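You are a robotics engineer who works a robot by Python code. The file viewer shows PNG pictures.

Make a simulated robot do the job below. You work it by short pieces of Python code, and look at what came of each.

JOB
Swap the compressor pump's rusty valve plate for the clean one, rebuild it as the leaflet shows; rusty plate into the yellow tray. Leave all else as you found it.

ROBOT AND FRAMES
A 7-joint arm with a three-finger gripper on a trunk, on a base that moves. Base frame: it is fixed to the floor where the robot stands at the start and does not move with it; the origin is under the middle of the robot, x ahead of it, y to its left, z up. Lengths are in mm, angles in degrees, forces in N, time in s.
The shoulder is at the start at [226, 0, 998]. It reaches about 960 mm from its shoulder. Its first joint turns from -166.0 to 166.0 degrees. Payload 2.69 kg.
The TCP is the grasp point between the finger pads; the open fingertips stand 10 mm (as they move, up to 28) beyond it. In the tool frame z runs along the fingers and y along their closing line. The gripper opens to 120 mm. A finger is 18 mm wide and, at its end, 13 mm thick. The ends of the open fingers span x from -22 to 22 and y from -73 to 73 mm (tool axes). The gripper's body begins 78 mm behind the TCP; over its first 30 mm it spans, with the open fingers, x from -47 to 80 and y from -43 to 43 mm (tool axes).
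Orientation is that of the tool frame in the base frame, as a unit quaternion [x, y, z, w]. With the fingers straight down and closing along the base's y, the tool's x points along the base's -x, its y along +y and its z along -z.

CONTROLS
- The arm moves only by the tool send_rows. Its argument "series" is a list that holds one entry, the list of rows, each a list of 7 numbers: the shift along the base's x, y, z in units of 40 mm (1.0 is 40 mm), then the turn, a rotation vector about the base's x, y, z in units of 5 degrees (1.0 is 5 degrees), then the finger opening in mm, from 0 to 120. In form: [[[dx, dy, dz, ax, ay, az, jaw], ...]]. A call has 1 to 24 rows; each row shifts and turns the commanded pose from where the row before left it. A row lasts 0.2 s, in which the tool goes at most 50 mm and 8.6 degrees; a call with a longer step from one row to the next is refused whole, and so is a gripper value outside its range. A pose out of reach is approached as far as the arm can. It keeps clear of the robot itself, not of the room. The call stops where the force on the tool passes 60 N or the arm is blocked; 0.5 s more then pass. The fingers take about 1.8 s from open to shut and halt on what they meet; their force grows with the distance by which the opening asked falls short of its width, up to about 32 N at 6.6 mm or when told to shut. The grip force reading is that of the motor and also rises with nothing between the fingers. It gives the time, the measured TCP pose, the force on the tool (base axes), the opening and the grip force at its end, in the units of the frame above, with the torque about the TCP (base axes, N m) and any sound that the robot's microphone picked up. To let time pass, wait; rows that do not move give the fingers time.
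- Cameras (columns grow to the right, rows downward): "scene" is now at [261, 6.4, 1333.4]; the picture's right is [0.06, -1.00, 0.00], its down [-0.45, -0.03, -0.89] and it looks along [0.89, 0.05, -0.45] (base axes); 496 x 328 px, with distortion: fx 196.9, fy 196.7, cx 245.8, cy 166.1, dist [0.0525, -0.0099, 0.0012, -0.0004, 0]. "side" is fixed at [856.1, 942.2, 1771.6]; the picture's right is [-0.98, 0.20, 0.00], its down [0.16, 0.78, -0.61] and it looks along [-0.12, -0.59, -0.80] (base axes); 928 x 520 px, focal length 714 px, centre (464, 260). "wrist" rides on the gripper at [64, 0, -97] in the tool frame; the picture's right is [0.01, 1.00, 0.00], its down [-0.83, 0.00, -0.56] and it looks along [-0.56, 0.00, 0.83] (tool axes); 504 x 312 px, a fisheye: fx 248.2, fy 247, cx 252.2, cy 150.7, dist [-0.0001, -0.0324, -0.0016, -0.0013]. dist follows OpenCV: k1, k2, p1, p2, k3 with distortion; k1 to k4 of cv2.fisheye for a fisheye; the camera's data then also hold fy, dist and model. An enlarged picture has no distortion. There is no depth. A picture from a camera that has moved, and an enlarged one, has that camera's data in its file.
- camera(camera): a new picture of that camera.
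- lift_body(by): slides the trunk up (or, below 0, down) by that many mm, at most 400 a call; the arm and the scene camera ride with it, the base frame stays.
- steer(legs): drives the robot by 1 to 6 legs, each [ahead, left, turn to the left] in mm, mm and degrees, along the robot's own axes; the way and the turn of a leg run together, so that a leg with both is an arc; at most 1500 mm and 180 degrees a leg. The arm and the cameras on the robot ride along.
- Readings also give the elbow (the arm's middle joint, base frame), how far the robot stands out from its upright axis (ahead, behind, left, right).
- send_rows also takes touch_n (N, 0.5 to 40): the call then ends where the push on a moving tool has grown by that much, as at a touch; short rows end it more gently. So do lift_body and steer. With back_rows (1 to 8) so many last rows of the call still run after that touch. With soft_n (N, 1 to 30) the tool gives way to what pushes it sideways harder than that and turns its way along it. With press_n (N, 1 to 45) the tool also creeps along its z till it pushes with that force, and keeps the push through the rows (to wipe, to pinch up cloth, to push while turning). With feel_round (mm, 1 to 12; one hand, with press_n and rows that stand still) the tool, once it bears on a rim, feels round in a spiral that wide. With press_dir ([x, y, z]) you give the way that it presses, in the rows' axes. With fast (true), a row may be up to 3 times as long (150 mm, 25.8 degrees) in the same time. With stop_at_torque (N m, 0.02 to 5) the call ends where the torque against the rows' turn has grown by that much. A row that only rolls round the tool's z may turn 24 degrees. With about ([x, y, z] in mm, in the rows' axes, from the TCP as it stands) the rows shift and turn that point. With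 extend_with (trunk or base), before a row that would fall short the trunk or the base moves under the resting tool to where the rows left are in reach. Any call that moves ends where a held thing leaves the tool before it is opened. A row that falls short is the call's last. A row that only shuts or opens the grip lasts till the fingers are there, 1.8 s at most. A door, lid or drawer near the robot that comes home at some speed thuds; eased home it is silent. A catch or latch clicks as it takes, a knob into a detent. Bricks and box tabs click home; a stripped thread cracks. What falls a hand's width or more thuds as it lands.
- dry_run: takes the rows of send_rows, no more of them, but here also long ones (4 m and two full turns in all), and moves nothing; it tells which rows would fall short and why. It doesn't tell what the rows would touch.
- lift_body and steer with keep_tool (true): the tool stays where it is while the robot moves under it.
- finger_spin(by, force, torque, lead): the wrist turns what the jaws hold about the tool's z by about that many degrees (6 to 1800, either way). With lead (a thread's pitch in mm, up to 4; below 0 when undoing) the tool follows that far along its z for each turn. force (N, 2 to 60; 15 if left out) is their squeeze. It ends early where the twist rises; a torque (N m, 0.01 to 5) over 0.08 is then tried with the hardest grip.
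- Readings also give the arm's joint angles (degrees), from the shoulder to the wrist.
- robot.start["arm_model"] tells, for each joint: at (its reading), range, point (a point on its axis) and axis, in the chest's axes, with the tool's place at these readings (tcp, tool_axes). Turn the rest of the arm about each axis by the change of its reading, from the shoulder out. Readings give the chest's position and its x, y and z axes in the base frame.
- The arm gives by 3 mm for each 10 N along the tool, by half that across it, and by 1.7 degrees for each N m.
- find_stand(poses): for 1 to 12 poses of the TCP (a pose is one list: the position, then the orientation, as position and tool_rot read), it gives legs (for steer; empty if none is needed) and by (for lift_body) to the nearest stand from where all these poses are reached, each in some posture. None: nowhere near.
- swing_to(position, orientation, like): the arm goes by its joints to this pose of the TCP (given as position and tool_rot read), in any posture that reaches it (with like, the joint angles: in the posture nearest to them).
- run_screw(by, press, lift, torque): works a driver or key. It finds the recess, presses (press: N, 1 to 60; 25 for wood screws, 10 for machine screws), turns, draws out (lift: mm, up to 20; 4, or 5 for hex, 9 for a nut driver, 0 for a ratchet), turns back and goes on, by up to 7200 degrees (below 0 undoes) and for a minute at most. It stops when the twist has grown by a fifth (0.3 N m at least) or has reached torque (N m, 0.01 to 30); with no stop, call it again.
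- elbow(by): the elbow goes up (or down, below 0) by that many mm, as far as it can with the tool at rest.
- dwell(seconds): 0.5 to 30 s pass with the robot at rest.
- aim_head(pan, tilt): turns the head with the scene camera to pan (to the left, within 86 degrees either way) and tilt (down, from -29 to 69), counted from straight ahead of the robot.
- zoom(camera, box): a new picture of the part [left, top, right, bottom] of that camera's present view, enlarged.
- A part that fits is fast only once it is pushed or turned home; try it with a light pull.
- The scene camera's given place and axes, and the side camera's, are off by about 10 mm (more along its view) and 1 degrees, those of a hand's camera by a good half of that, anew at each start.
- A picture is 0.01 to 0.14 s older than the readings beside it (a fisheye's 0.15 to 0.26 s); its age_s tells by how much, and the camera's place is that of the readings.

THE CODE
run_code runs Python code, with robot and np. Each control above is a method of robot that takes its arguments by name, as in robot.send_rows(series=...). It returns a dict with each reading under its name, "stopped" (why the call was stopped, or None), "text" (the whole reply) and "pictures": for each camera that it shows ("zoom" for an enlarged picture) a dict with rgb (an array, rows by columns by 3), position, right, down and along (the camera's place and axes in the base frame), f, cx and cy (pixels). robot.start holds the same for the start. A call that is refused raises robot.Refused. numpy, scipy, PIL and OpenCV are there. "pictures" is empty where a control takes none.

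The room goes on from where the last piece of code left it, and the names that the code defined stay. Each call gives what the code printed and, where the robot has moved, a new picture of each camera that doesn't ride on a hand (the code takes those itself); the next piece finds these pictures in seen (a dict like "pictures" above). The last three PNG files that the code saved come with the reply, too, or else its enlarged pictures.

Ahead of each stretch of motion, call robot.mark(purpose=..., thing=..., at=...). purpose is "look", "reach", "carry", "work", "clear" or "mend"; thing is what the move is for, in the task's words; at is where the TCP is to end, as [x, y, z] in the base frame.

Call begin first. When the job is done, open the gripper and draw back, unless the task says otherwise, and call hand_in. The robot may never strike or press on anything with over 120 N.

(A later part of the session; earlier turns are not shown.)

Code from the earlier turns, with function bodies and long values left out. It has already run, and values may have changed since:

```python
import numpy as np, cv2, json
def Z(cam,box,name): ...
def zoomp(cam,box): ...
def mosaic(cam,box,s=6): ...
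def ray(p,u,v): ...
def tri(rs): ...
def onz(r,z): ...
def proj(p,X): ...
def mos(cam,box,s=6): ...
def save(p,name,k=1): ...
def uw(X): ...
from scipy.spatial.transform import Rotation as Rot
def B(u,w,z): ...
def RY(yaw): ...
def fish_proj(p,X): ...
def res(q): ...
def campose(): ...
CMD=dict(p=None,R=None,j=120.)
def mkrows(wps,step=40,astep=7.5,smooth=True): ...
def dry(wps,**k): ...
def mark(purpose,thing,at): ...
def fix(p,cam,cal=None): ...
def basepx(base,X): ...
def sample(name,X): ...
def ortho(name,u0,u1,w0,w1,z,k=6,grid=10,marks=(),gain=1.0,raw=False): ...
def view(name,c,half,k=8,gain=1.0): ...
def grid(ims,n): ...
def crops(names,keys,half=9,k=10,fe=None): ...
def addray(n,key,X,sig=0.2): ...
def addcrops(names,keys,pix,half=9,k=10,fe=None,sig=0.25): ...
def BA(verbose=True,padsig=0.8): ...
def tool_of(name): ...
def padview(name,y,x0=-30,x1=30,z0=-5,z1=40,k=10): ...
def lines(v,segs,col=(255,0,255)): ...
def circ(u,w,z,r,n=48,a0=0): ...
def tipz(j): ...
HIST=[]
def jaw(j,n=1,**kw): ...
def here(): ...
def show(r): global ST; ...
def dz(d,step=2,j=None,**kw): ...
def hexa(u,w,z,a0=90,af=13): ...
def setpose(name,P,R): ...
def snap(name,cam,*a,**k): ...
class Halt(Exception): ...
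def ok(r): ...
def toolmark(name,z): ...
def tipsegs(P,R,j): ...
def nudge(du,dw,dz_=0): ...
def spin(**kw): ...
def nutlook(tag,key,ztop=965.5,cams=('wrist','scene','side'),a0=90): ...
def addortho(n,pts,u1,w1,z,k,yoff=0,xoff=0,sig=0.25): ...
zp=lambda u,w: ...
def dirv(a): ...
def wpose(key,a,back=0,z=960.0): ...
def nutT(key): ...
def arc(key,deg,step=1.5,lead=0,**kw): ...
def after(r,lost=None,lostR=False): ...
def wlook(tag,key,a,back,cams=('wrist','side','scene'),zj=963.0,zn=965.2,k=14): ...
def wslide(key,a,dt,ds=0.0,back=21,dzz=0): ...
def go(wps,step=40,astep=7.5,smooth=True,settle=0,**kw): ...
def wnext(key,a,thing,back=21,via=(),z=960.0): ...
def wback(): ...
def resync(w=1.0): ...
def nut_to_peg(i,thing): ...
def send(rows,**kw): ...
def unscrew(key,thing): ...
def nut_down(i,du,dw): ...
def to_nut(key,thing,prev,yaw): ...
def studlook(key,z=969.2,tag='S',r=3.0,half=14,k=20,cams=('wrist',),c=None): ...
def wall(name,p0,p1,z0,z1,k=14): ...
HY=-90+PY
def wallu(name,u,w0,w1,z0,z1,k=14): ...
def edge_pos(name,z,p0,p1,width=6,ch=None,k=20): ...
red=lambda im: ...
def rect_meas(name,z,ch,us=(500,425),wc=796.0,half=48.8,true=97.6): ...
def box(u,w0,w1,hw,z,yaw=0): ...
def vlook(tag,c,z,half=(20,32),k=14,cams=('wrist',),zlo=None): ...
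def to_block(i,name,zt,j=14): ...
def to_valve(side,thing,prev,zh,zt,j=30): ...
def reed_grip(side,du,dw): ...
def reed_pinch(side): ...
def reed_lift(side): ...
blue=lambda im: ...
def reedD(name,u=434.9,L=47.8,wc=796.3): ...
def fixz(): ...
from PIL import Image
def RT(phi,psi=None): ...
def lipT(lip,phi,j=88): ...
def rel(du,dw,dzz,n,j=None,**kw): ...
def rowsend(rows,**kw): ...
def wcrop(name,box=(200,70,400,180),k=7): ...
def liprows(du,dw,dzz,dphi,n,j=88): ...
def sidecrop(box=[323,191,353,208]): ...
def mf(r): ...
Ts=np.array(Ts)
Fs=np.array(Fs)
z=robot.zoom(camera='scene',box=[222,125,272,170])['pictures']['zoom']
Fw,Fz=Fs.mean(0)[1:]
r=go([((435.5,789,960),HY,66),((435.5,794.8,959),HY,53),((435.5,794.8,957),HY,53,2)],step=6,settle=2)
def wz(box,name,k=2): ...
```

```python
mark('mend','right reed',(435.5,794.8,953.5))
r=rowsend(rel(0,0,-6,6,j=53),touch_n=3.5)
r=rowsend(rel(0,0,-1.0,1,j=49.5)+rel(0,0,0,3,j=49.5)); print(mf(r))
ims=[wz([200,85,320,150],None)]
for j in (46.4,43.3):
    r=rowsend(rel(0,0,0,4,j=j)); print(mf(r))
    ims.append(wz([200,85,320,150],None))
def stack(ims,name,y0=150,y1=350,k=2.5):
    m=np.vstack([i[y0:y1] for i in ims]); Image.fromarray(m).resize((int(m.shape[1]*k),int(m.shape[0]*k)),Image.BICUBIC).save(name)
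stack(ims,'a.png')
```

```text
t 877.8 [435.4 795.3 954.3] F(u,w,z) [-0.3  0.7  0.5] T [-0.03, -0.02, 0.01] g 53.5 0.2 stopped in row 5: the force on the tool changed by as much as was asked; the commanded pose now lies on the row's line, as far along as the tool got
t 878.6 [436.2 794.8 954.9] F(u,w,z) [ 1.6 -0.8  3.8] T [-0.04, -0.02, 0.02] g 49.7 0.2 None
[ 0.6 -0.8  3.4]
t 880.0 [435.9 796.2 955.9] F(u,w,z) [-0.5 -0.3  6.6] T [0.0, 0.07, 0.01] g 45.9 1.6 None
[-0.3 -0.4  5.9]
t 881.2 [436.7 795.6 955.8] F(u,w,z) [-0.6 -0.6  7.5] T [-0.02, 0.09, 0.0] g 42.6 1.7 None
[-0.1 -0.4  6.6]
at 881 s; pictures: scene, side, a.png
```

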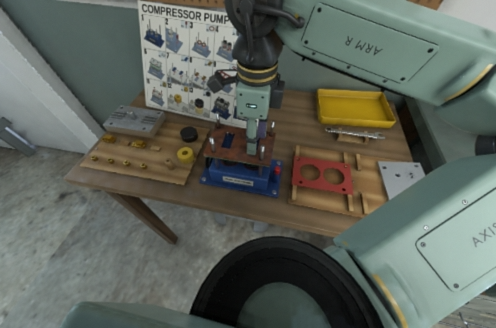

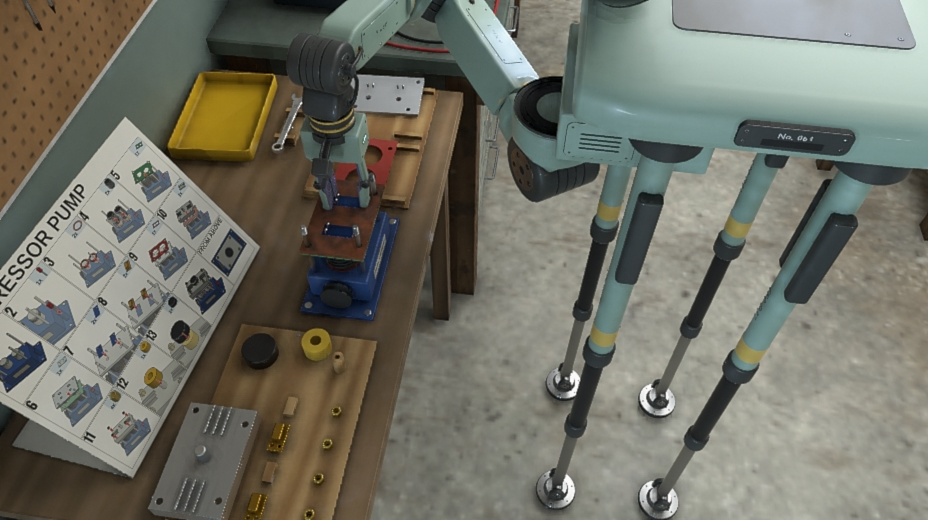

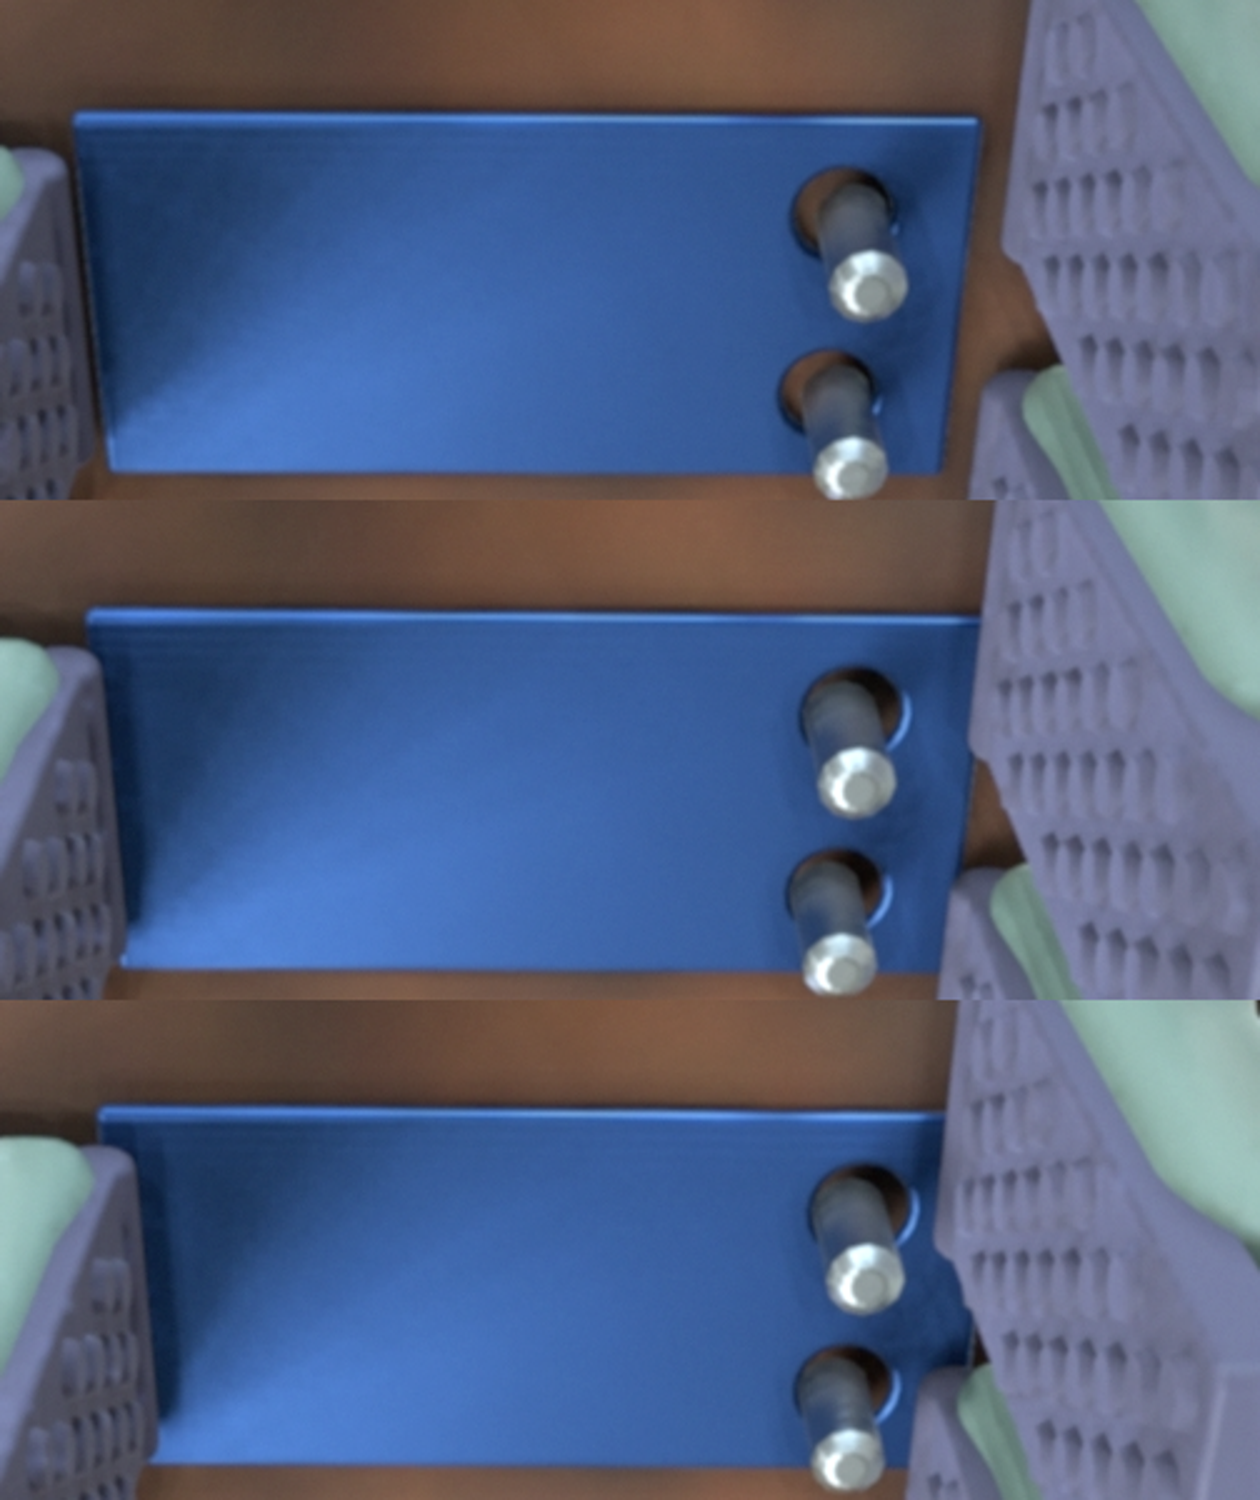

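```python
for h in HIST[:-48]:
    r=h[-1]
    if r['grip_force']>4: print(r['time_s'], np.round(uw(np.array(r['position'])),1), 'w',r['grip_width'],'gf',r['grip_force'])
a=wz([203,95,243,135],None); b=wz([278,85,318,125],None)
Image.fromarray(np.hstack([a,b])).resize((1512,756),Image.BICUBIC).save('a.png')
z=robot.zoom(camera='side',box=[318,183,378,223])['pictures']['zoom']; Image.fromarray(z['rgb']).resize((1392,780),Image.BICUBIC).save('b.png')
z=robot.zoom(camera='scene',box=[235,125,275,165])['pictures']['zoom']; Image.fromarray(z['rgb']).resize((z['rgb'].shape[1]*2,z['rgb'].shape[0]*2),Image.BICUBIC).save('c.png')
```

```text
11.2 [465.6 796.5 992.7] w 52.0 gf 31.2
12.8 [ 465.5  795.5 1020.4] w 52.0 gf 31.0
15.7 [659.4 895.7 845.2] w 52.0 gf 31.1
17.7 [660.7 894.2 835.8] w 52.0 gf 31.1
22.6 [464.9 797.6 988.5] w 42.3 gf 14.4
24.2 [ 465.   797.5 1018.6] w 42.3 gf 14.4
67.6 [164.9 994.  838. ] w 13.3 gf 31.2
72.5 [378.9 939.6 978.6] w 13.3 gf 32.0
73.2 [378.9 933.2 977.3] w 13.3 gf 32.1
75.1 [378.9 915.3 977.4] w 13.3 gf 31.7
76.2 [386.3 918.5 977.1] w 13.3 gf 31.4
76.9 [390.5 918.6 976.7] w 13.3 gf 31.9
77.5 [393.7 918.5 977.6] w 13.3 gf 31.9
78.4 [400.6 918.7 977.9] w 13.3 gf 31.7
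86.1 [608.9 903.7 977.4] w 13.3 gf 32.0
86.7 [606.4 904.6 976.3] w 13.3 gf 32.2
95.7 [619.3 728.4 977.5] w 13.3 gf 32.0
96.2 [616.6 727.5 975.1] w 13.3 gf 31.5
97.4 [613.6 728.9 976.5] w 13.3 gf 31.6
100.0 [602.8 736.8 977.3] w 13.3 gf 31.7
107.2 [435.3 656.6 975.4] w 13.3 gf 31.9
108.3 [433.1 661.2 977.5] w 13.3 gf 32.1
119.6 [172.1 977.  886.5] w 13.3 gf 32.0
120.8 [162.8 996.4 844.2] w 13.3 gf 32.0
122.2 [164.  995.1 838.2] w 13.3 gf 31.8
260.2 [400.  834.2 998.2] w 11.5 gf 31.7
264.5 [892.  755.7 850.2] w 11.5 gf 32.0
265.0 [890.3 752.7 848.7] w 11.5 gf 32.3
266.7 [889.5 752.2 838.3] w 11.5 gf 31.6
495.2 [412.9 757.3 996.1] w 11.5 gf 32.0
499.9 [840.4 755.6 852.5] w 11.5 gf 32.2
500.4 [839.7 753.2 850.2] w 11.5 gf 32.4
502.4 [840.8 752.6 836.6] w 11.5 gf 31.2
610.4 [531.3 834.8 995.7] w 11.6 gf 31.8
615.0 [790.5 753.2 852.2] w 11.6 gf 32.0
615.5 [790.9 752.8 848.8] w 11.6 gf 32.3
617.4 [790.9 754.3 839.2] w 11.6 gf 31.9
725.7 [519.4 758.8 999. ] w 11.6 gf 32.4
730.1 [742.9 753.7 851.8] w 12.1 gf 32.0
730.8 [739.6 753.5 849.6] w 12.1 gf 32.0
732.5 [741.4 753.4 839.2] w 12.1 gf 31.9
at 881 s; pictures: a.png, b.png, c.png
```

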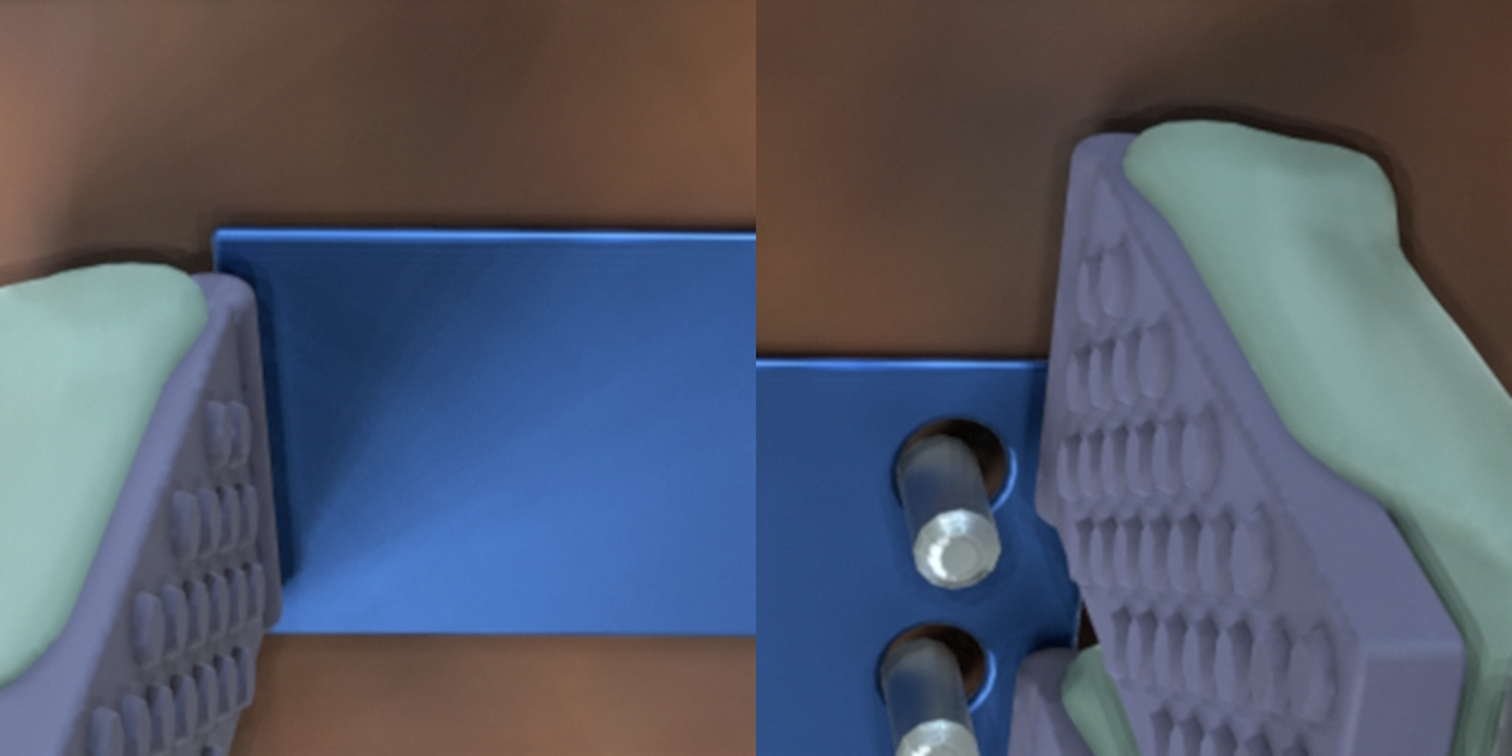

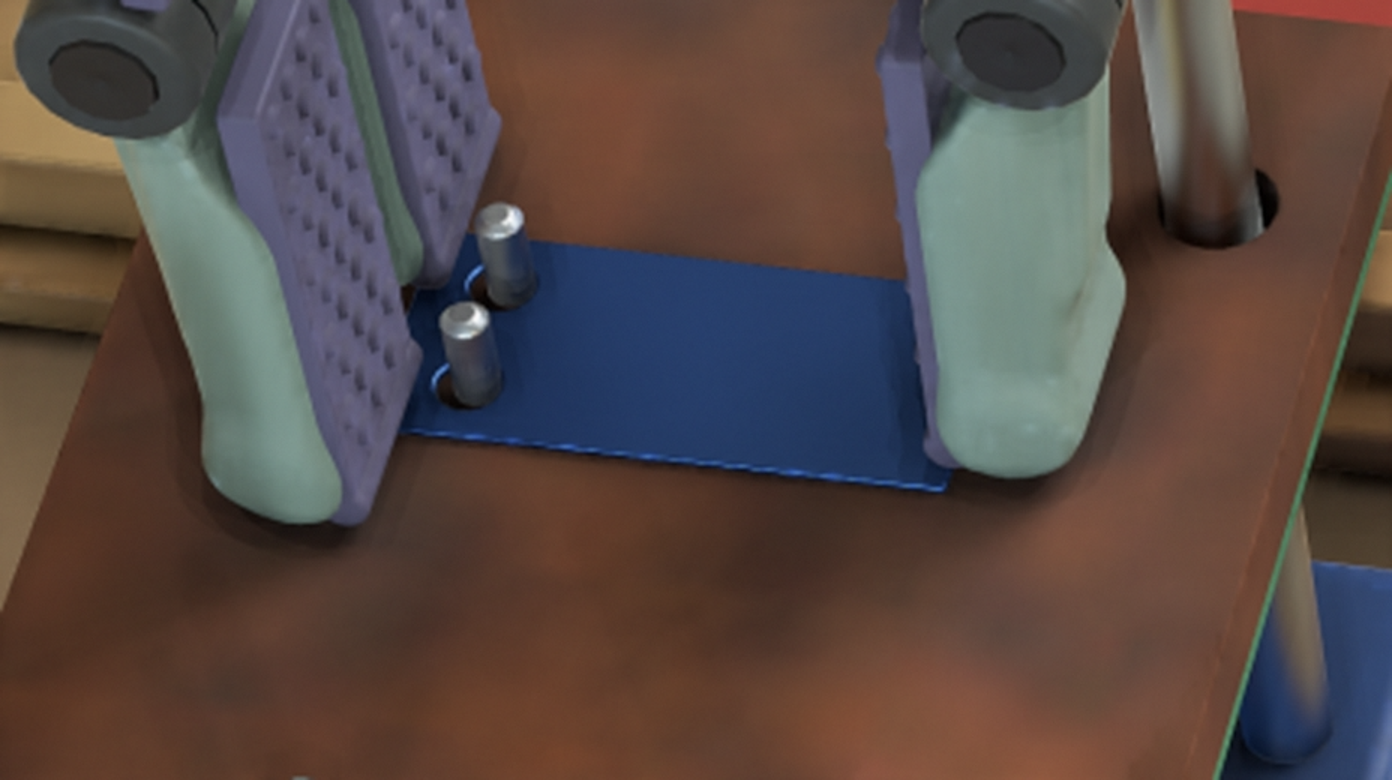

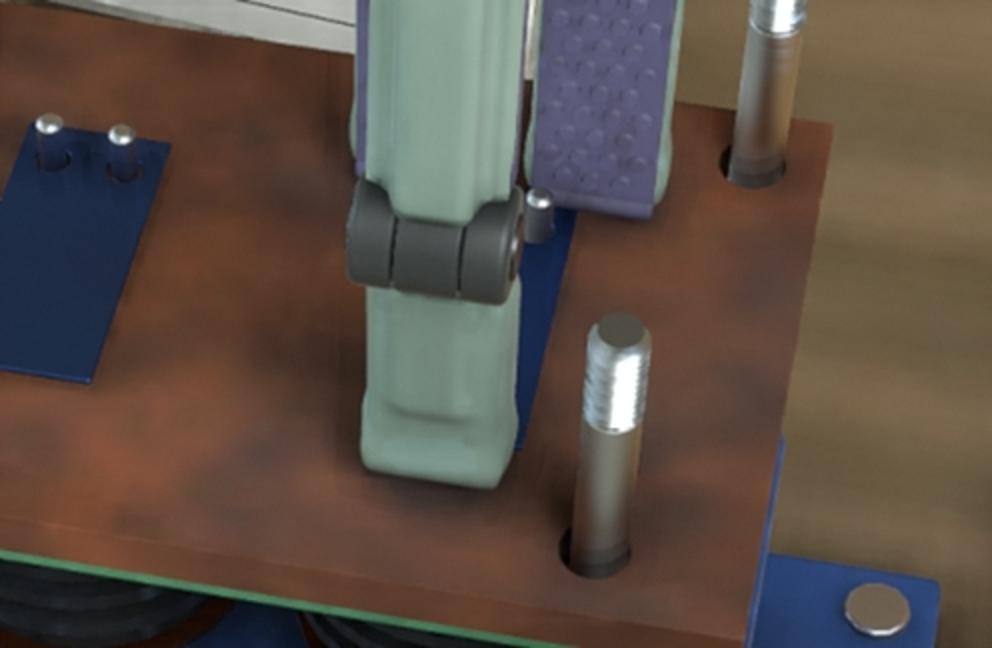

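```python
r=rowsend(rel(0,0,0.6,1,j=50.5)+rel(0,0,0,3,j=50.5)); print(mf(r))
ims=[wz([200,85,320,150],None)]
if mf(r)[2]<0.3:
    r=rowsend(rel(0,0,-0.5,1,j=45.7)+rel(0,0,0,4,j=45.7))
else:
    r=rowsend(rel(0,0,0,4,j=45.7))
print(mf(r))
ims.append(wz([200,85,320,150],None))
stack(ims,'a.png')
```

```text
t 882.8 [436.3 794.7 954.5] F(u,w,z) [ 0.6 -0.1  1.6] T [-0.03, 0.03, 0.04] g 50.0 0.8 None
[ 0.1 -0.1  1.6]
t 884.2 [436.4 796.5 956.2] F(u,w,z) [-1.   0.1  5.1] T [0.01, 0.12, 0.02] g 46.0 0.0 None
[-0.6 -0.2  4.4]
at 884 s; pictures: scene, side, a.png
```

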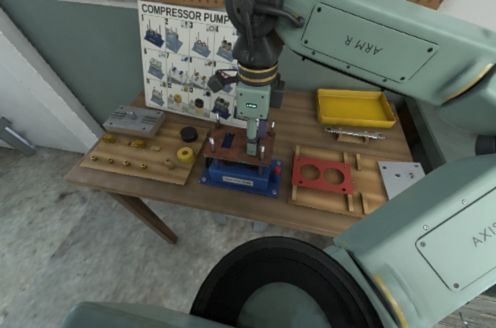

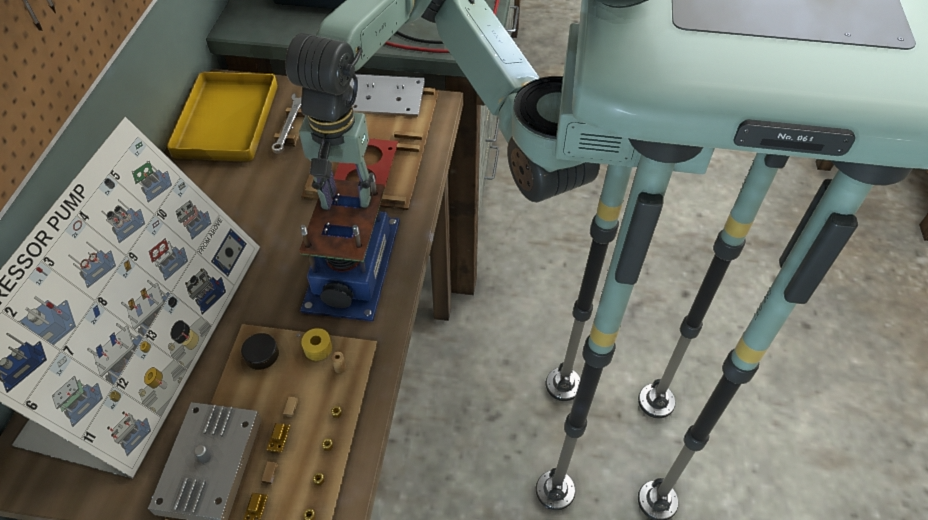

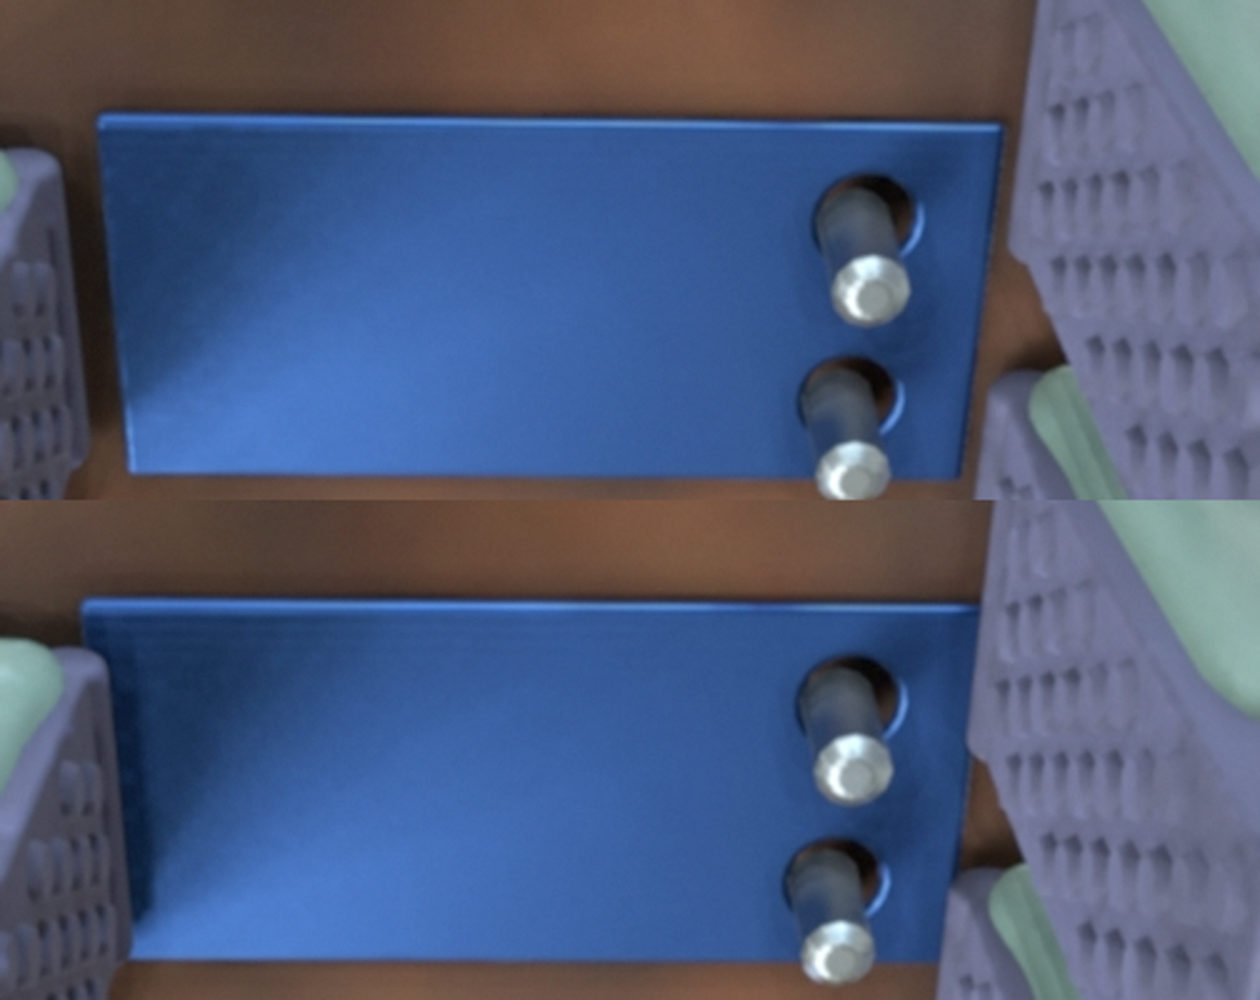

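```python
def tq(r): return round(float(uw(B(0,0,0)+np.array(r['torque']))[0]),3)
r=rowsend(rel(0,-1.0,0,1,j=50.5)+rel(0,0,0,3,j=50.5)); print(mf(r),tq(r))
ims=[wz([200,85,320,150],None)]
r=rowsend(rel(0,0,0,4,j=46.9)); print(mf(r),tq(r))
ims.append(wz([200,85,320,150],None))
stack(ims,'a.png')
```

```text
t 885.9 [435.5 795.1 954.8] F(u,w,z) [-0.8  0.8  3. ] T [-0.02, -0.14, -0.06] g 51.3 0.7 None
[-1.   1.3  2.6] -0.139
t 887.0 [436.5 794.  955.7] F(u,w,z) [-0.2 -0.6  4.8] T [-0.03, -0.1, 0.01] g 46.2 0.0 None
[-0.1 -0.3  4.8] -0.104
at 887 s; pictures: scene, side, a.png
```

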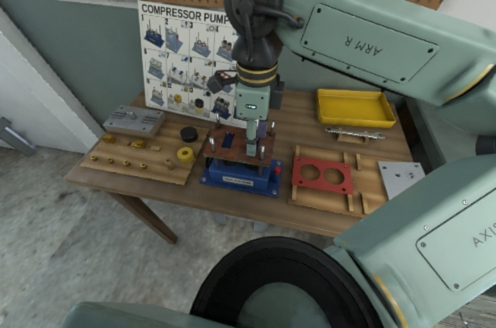

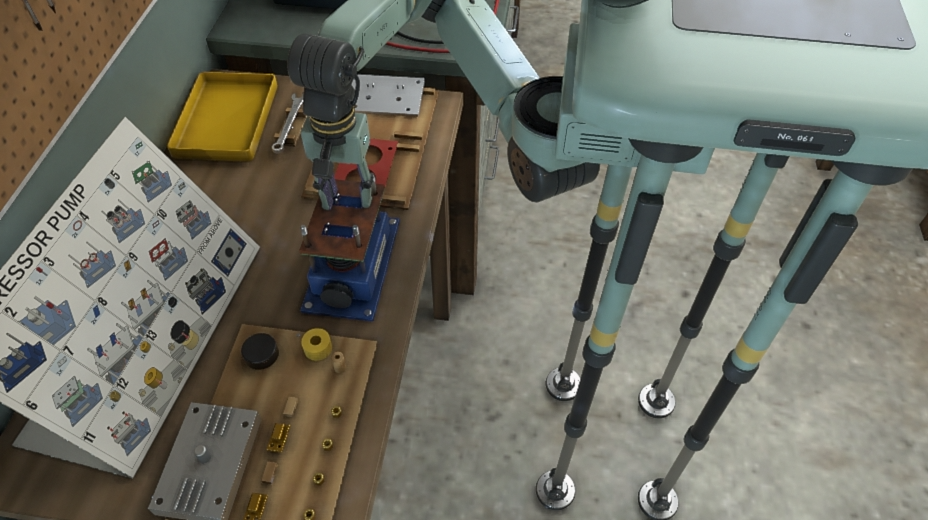

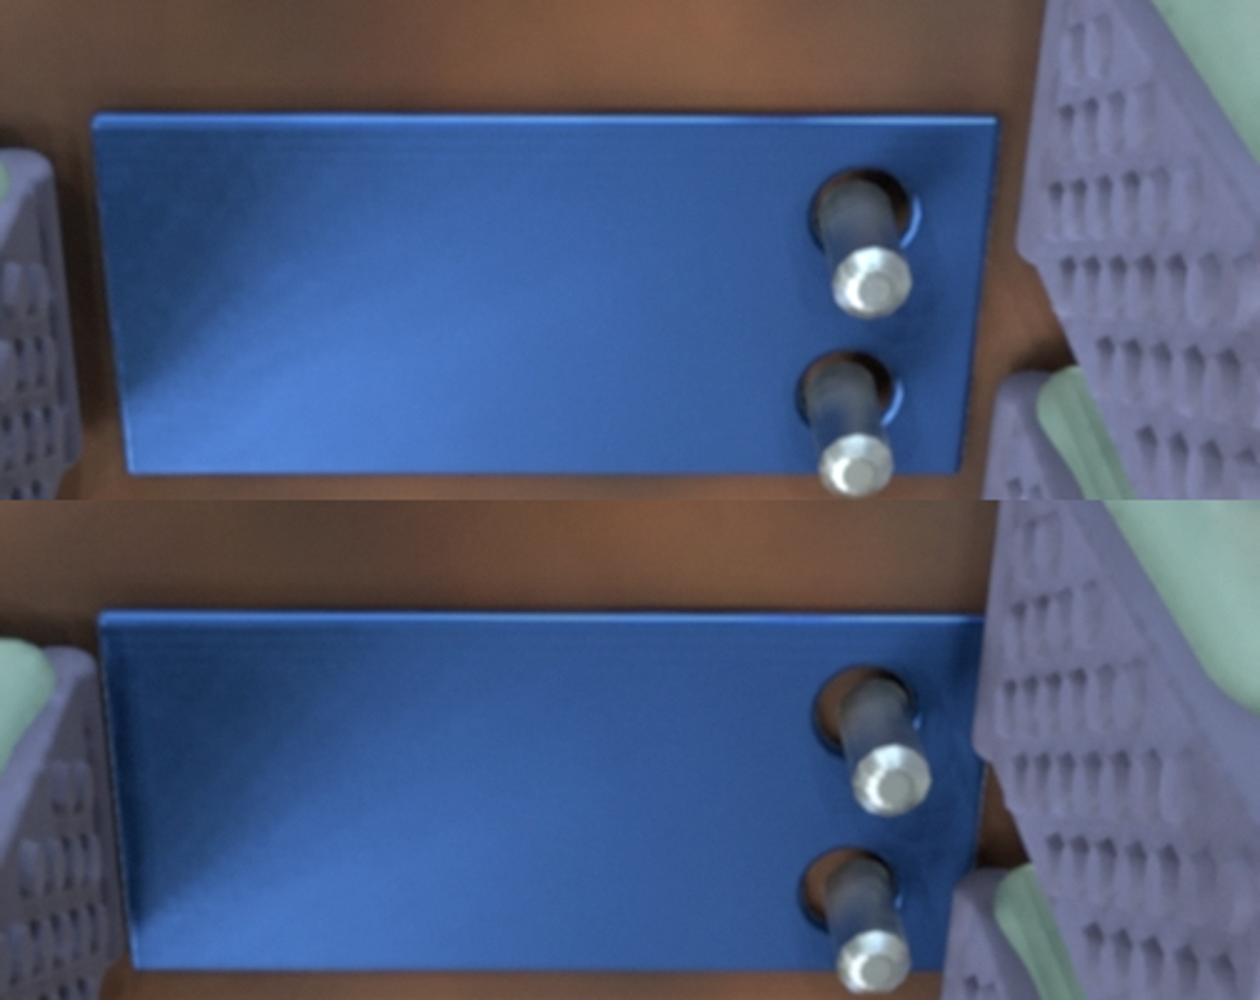

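```python
r=rowsend(rel(0,0.9,0.3,1,j=50.0)+rel(0,0,0,2,j=50.0)); print(mf(r),tq(r))
ims=[wz([200,85,320,150],None)]
r=rowsend(rel(0,0,0,4,j=46.2)); print(mf(r),tq(r))
ims.append(wz([200,85,320,150],None))
stack(ims,'a.png')
```

```text
t 888.2 [436.  796.6 953.3] F(u,w,z) [0.5 0.7 1.1] T [0.02, 0.05, -0.01] g 50.4 0.4 None
[ 0.2 -0.9  0.9] 0.054
t 889.4 [435.7 795.3 955.2] F(u,w,z) [0.3 0.3 1.5] T [-0.01, -0.06, -0.02] g 46.7 0.5 None
[ 0.3 -0.6  3. ] -0.06
at 889 s; pictures: scene, side, a.png
```

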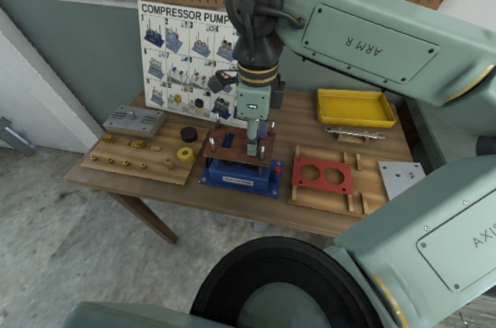

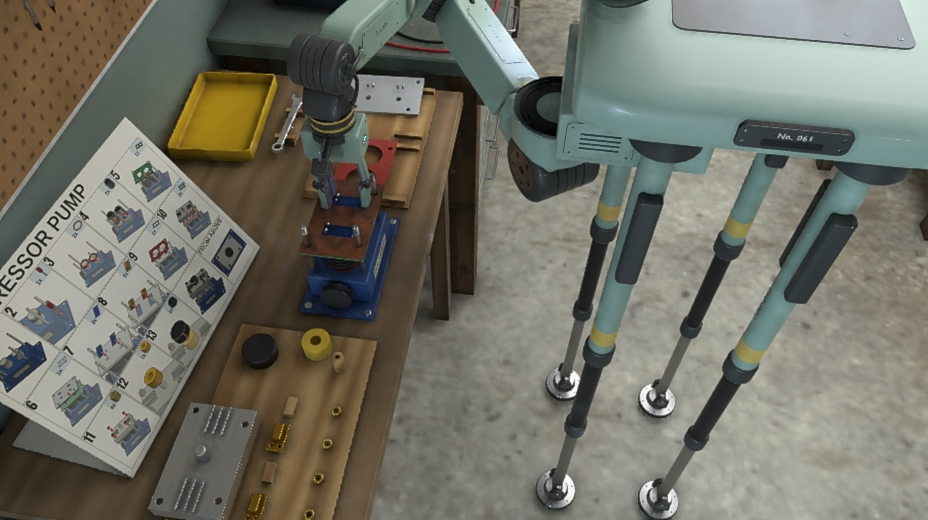

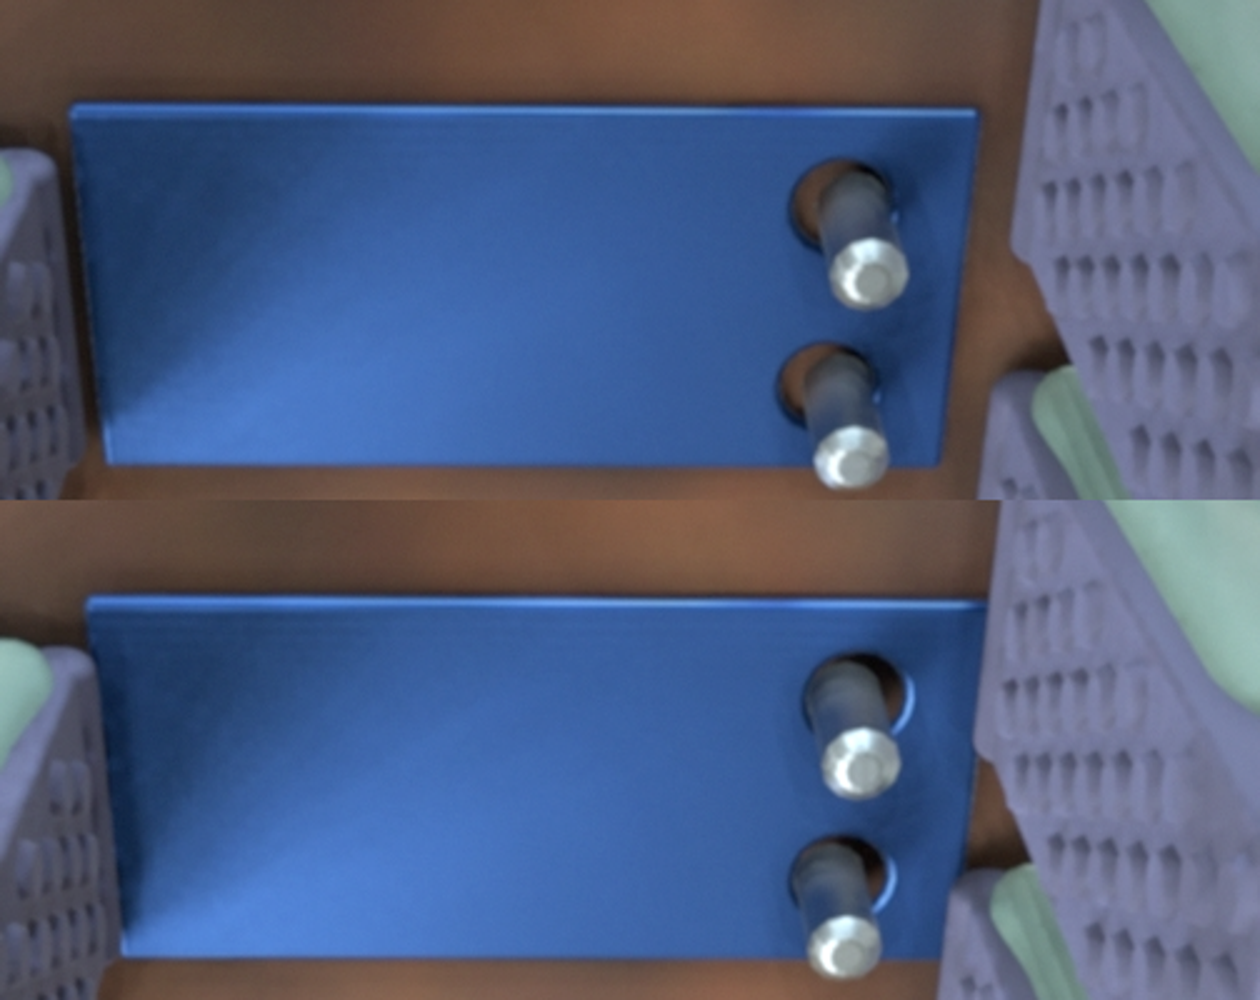

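```python
mark('carry','right reed',(435.7,795.3,959))
ims=[]
for i in range(2):
    r=rowsend(rel(0,0,2.2,4,j=46.2)+rel(0,0,0,2,j=46.2)); print(mf(r),tq(r))
    ims.append(wz([200,85,320,150],None))
stack(ims,'a.png')
```

```text
t 890.7 [435.9 795.6 956.2] F(u,w,z) [0.3 0.2 0.2] T [-0.02, 0.0, -0.02] g 46.5 0.0 None
[-0.3 -0.3 -0.1] -0.006
t 892.0 [435.1 795.1 960. ] F(u,w,z) [-0.4  0.4 -0.6] T [0.01, 0.0, 0.01] g 46.5 0.1 None
[ 0.2 -0.2  0.5] 0.003
at 892 s; pictures: scene, side, a.png
```

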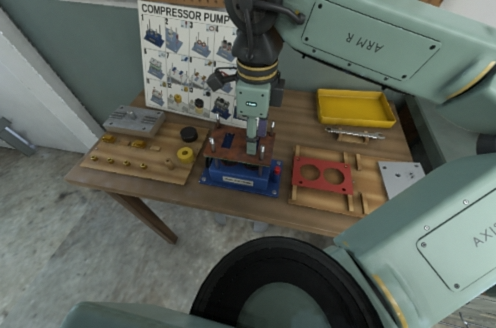

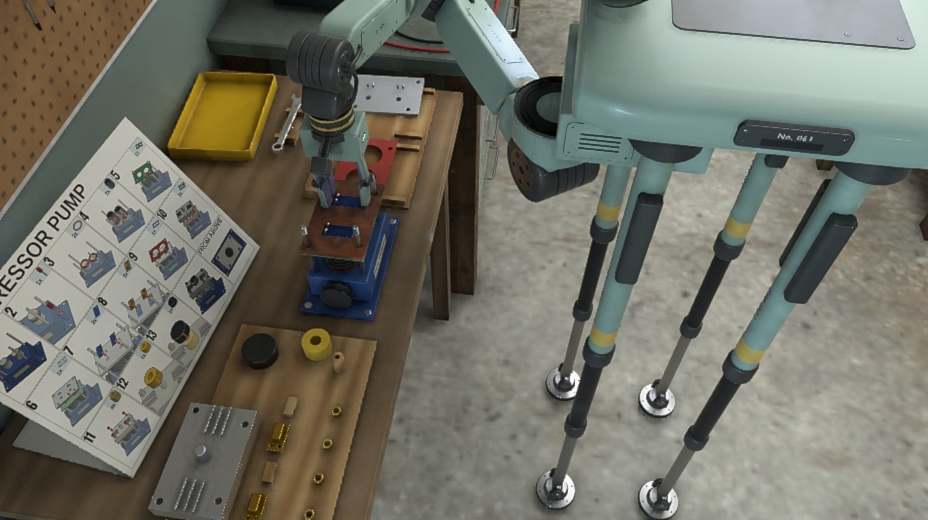

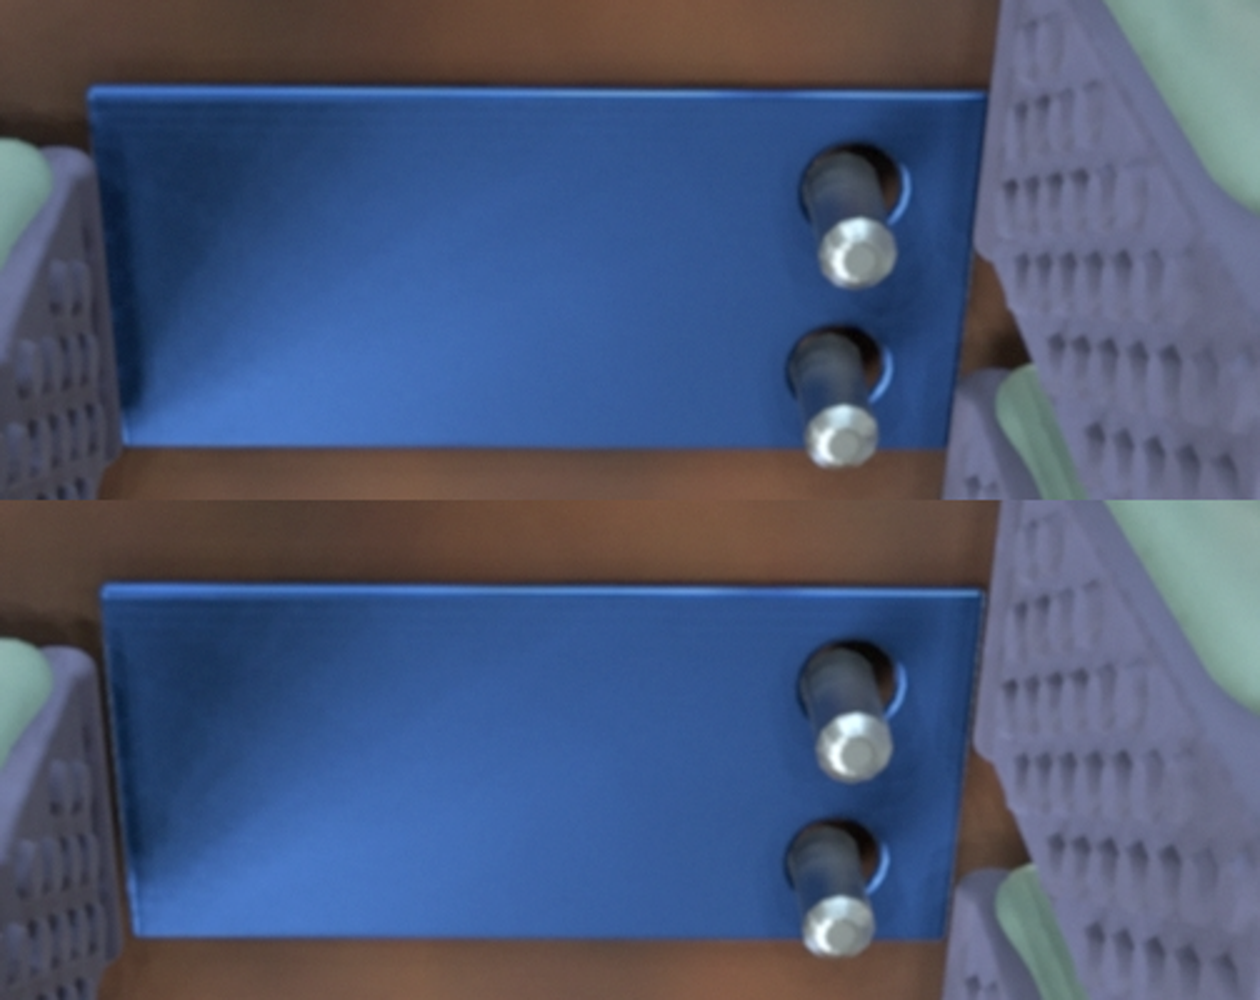

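```python
def lipgap(im):
    # purple-vs-rest edges along a row of the enlarged wrist picture
    f=im.astype(float); 
    row=f[236:242].mean(0); 
    sc=(row[:,2]-row[:,1])-np.abs(row[:,0]-row[:,1]-4)*1.0
    return row
mark('mend','right reed',(435.7,795.1,954.5))
r=rowsend(rel(0,-0.3,-4.3,4,j=51.0)+rel(0,0,0,2,j=51.0)); print(mf(r),tq(r))
ims=[wz([200,85,320,150],None)]
r=rowsend(rel(0,0,0,4,j=47.3)); print(mf(r),tq(r))
ims.append(wz([200,85,320,150],None))
stack(ims,'a.png')
```

```text
t 893.3 [436.3 796.5 955.5] F(u,w,z) [-0.2 -0.3  0. ] T [-0.01, 0.0, -0.01] g 50.4 0.0 None
[-0.1 -0.4 -0.1] -0.003
t 894.3 [436.3 796.6 955.5] F(u,w,z) [-1.2 -0.1  1.1] T [0.0, -0.02, 0.0] g 47.8 0.2 None
[ 0.  -0.1 -0. ] -0.019
at 894 s; pictures: scene, side, a.png
```

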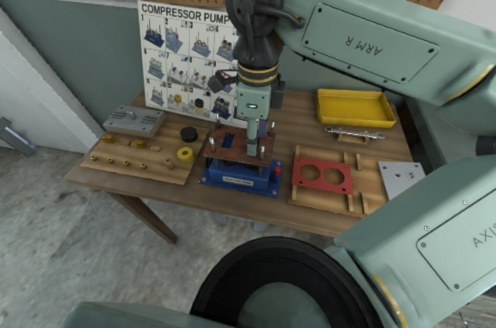

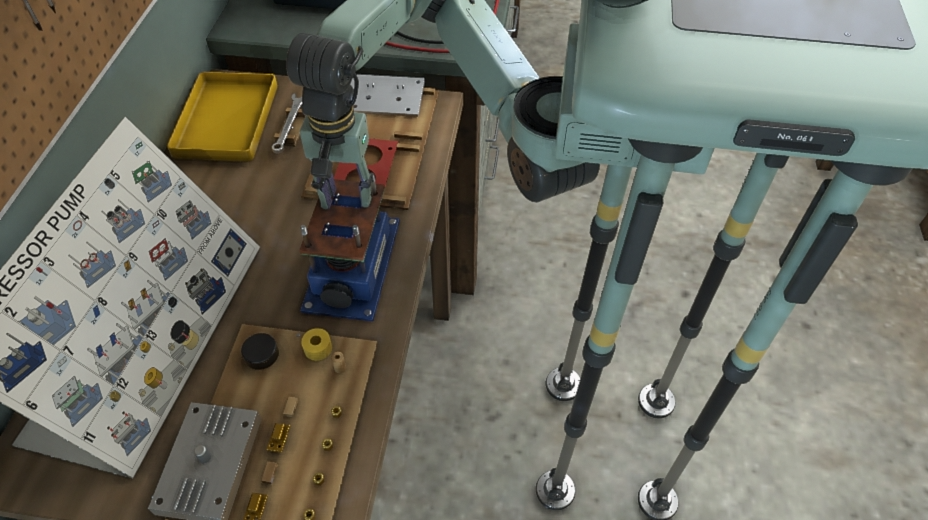

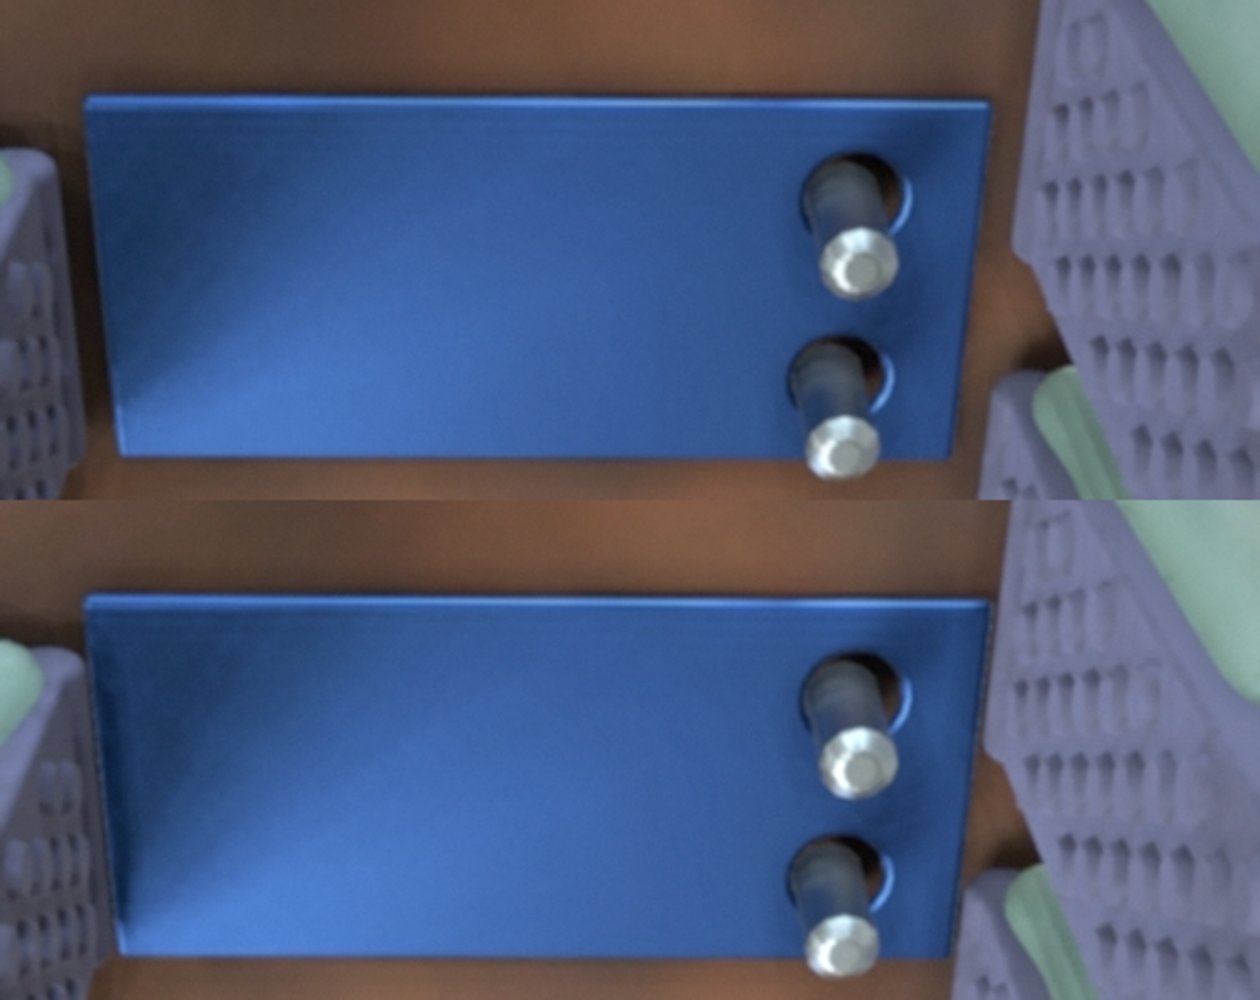

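```python
ims=[]
r=rowsend(rel(0,0,-4.5,4,j=47.3)+rel(0,0,0,3,j=47.3)); print(mf(r),tq(r))
ims.append(wz([200,85,320,150],None))
mark('carry','right reed',(435.7,795.3,959))
r=rowsend(rel(0,0,7.0,8,j=47.3)+rel(0,0,0,2,j=47.3)); print(mf(r),tq(r))
ims.append(wz([200,85,320,150],None))
stack(ims,'a.png')
```

```text
t 895.8 [435.8 796.5 954.4] F(u,w,z) [ 0.5 -0.5 10.4] T [-0.04, 0.07, -0.01] g 47.8 0.2 None
[-0.7  0.6 10.9] 0.053
t 897.9 [434.5 794.8 957.3] F(u,w,z) [-0.4 -0.2 -0.1] T [0.02, 0.04, 0.01] g 47.8 0.1 None
[-0.2  0.3 -0.2] 0.044
at 898 s; pictures: scene, side, a.png
```

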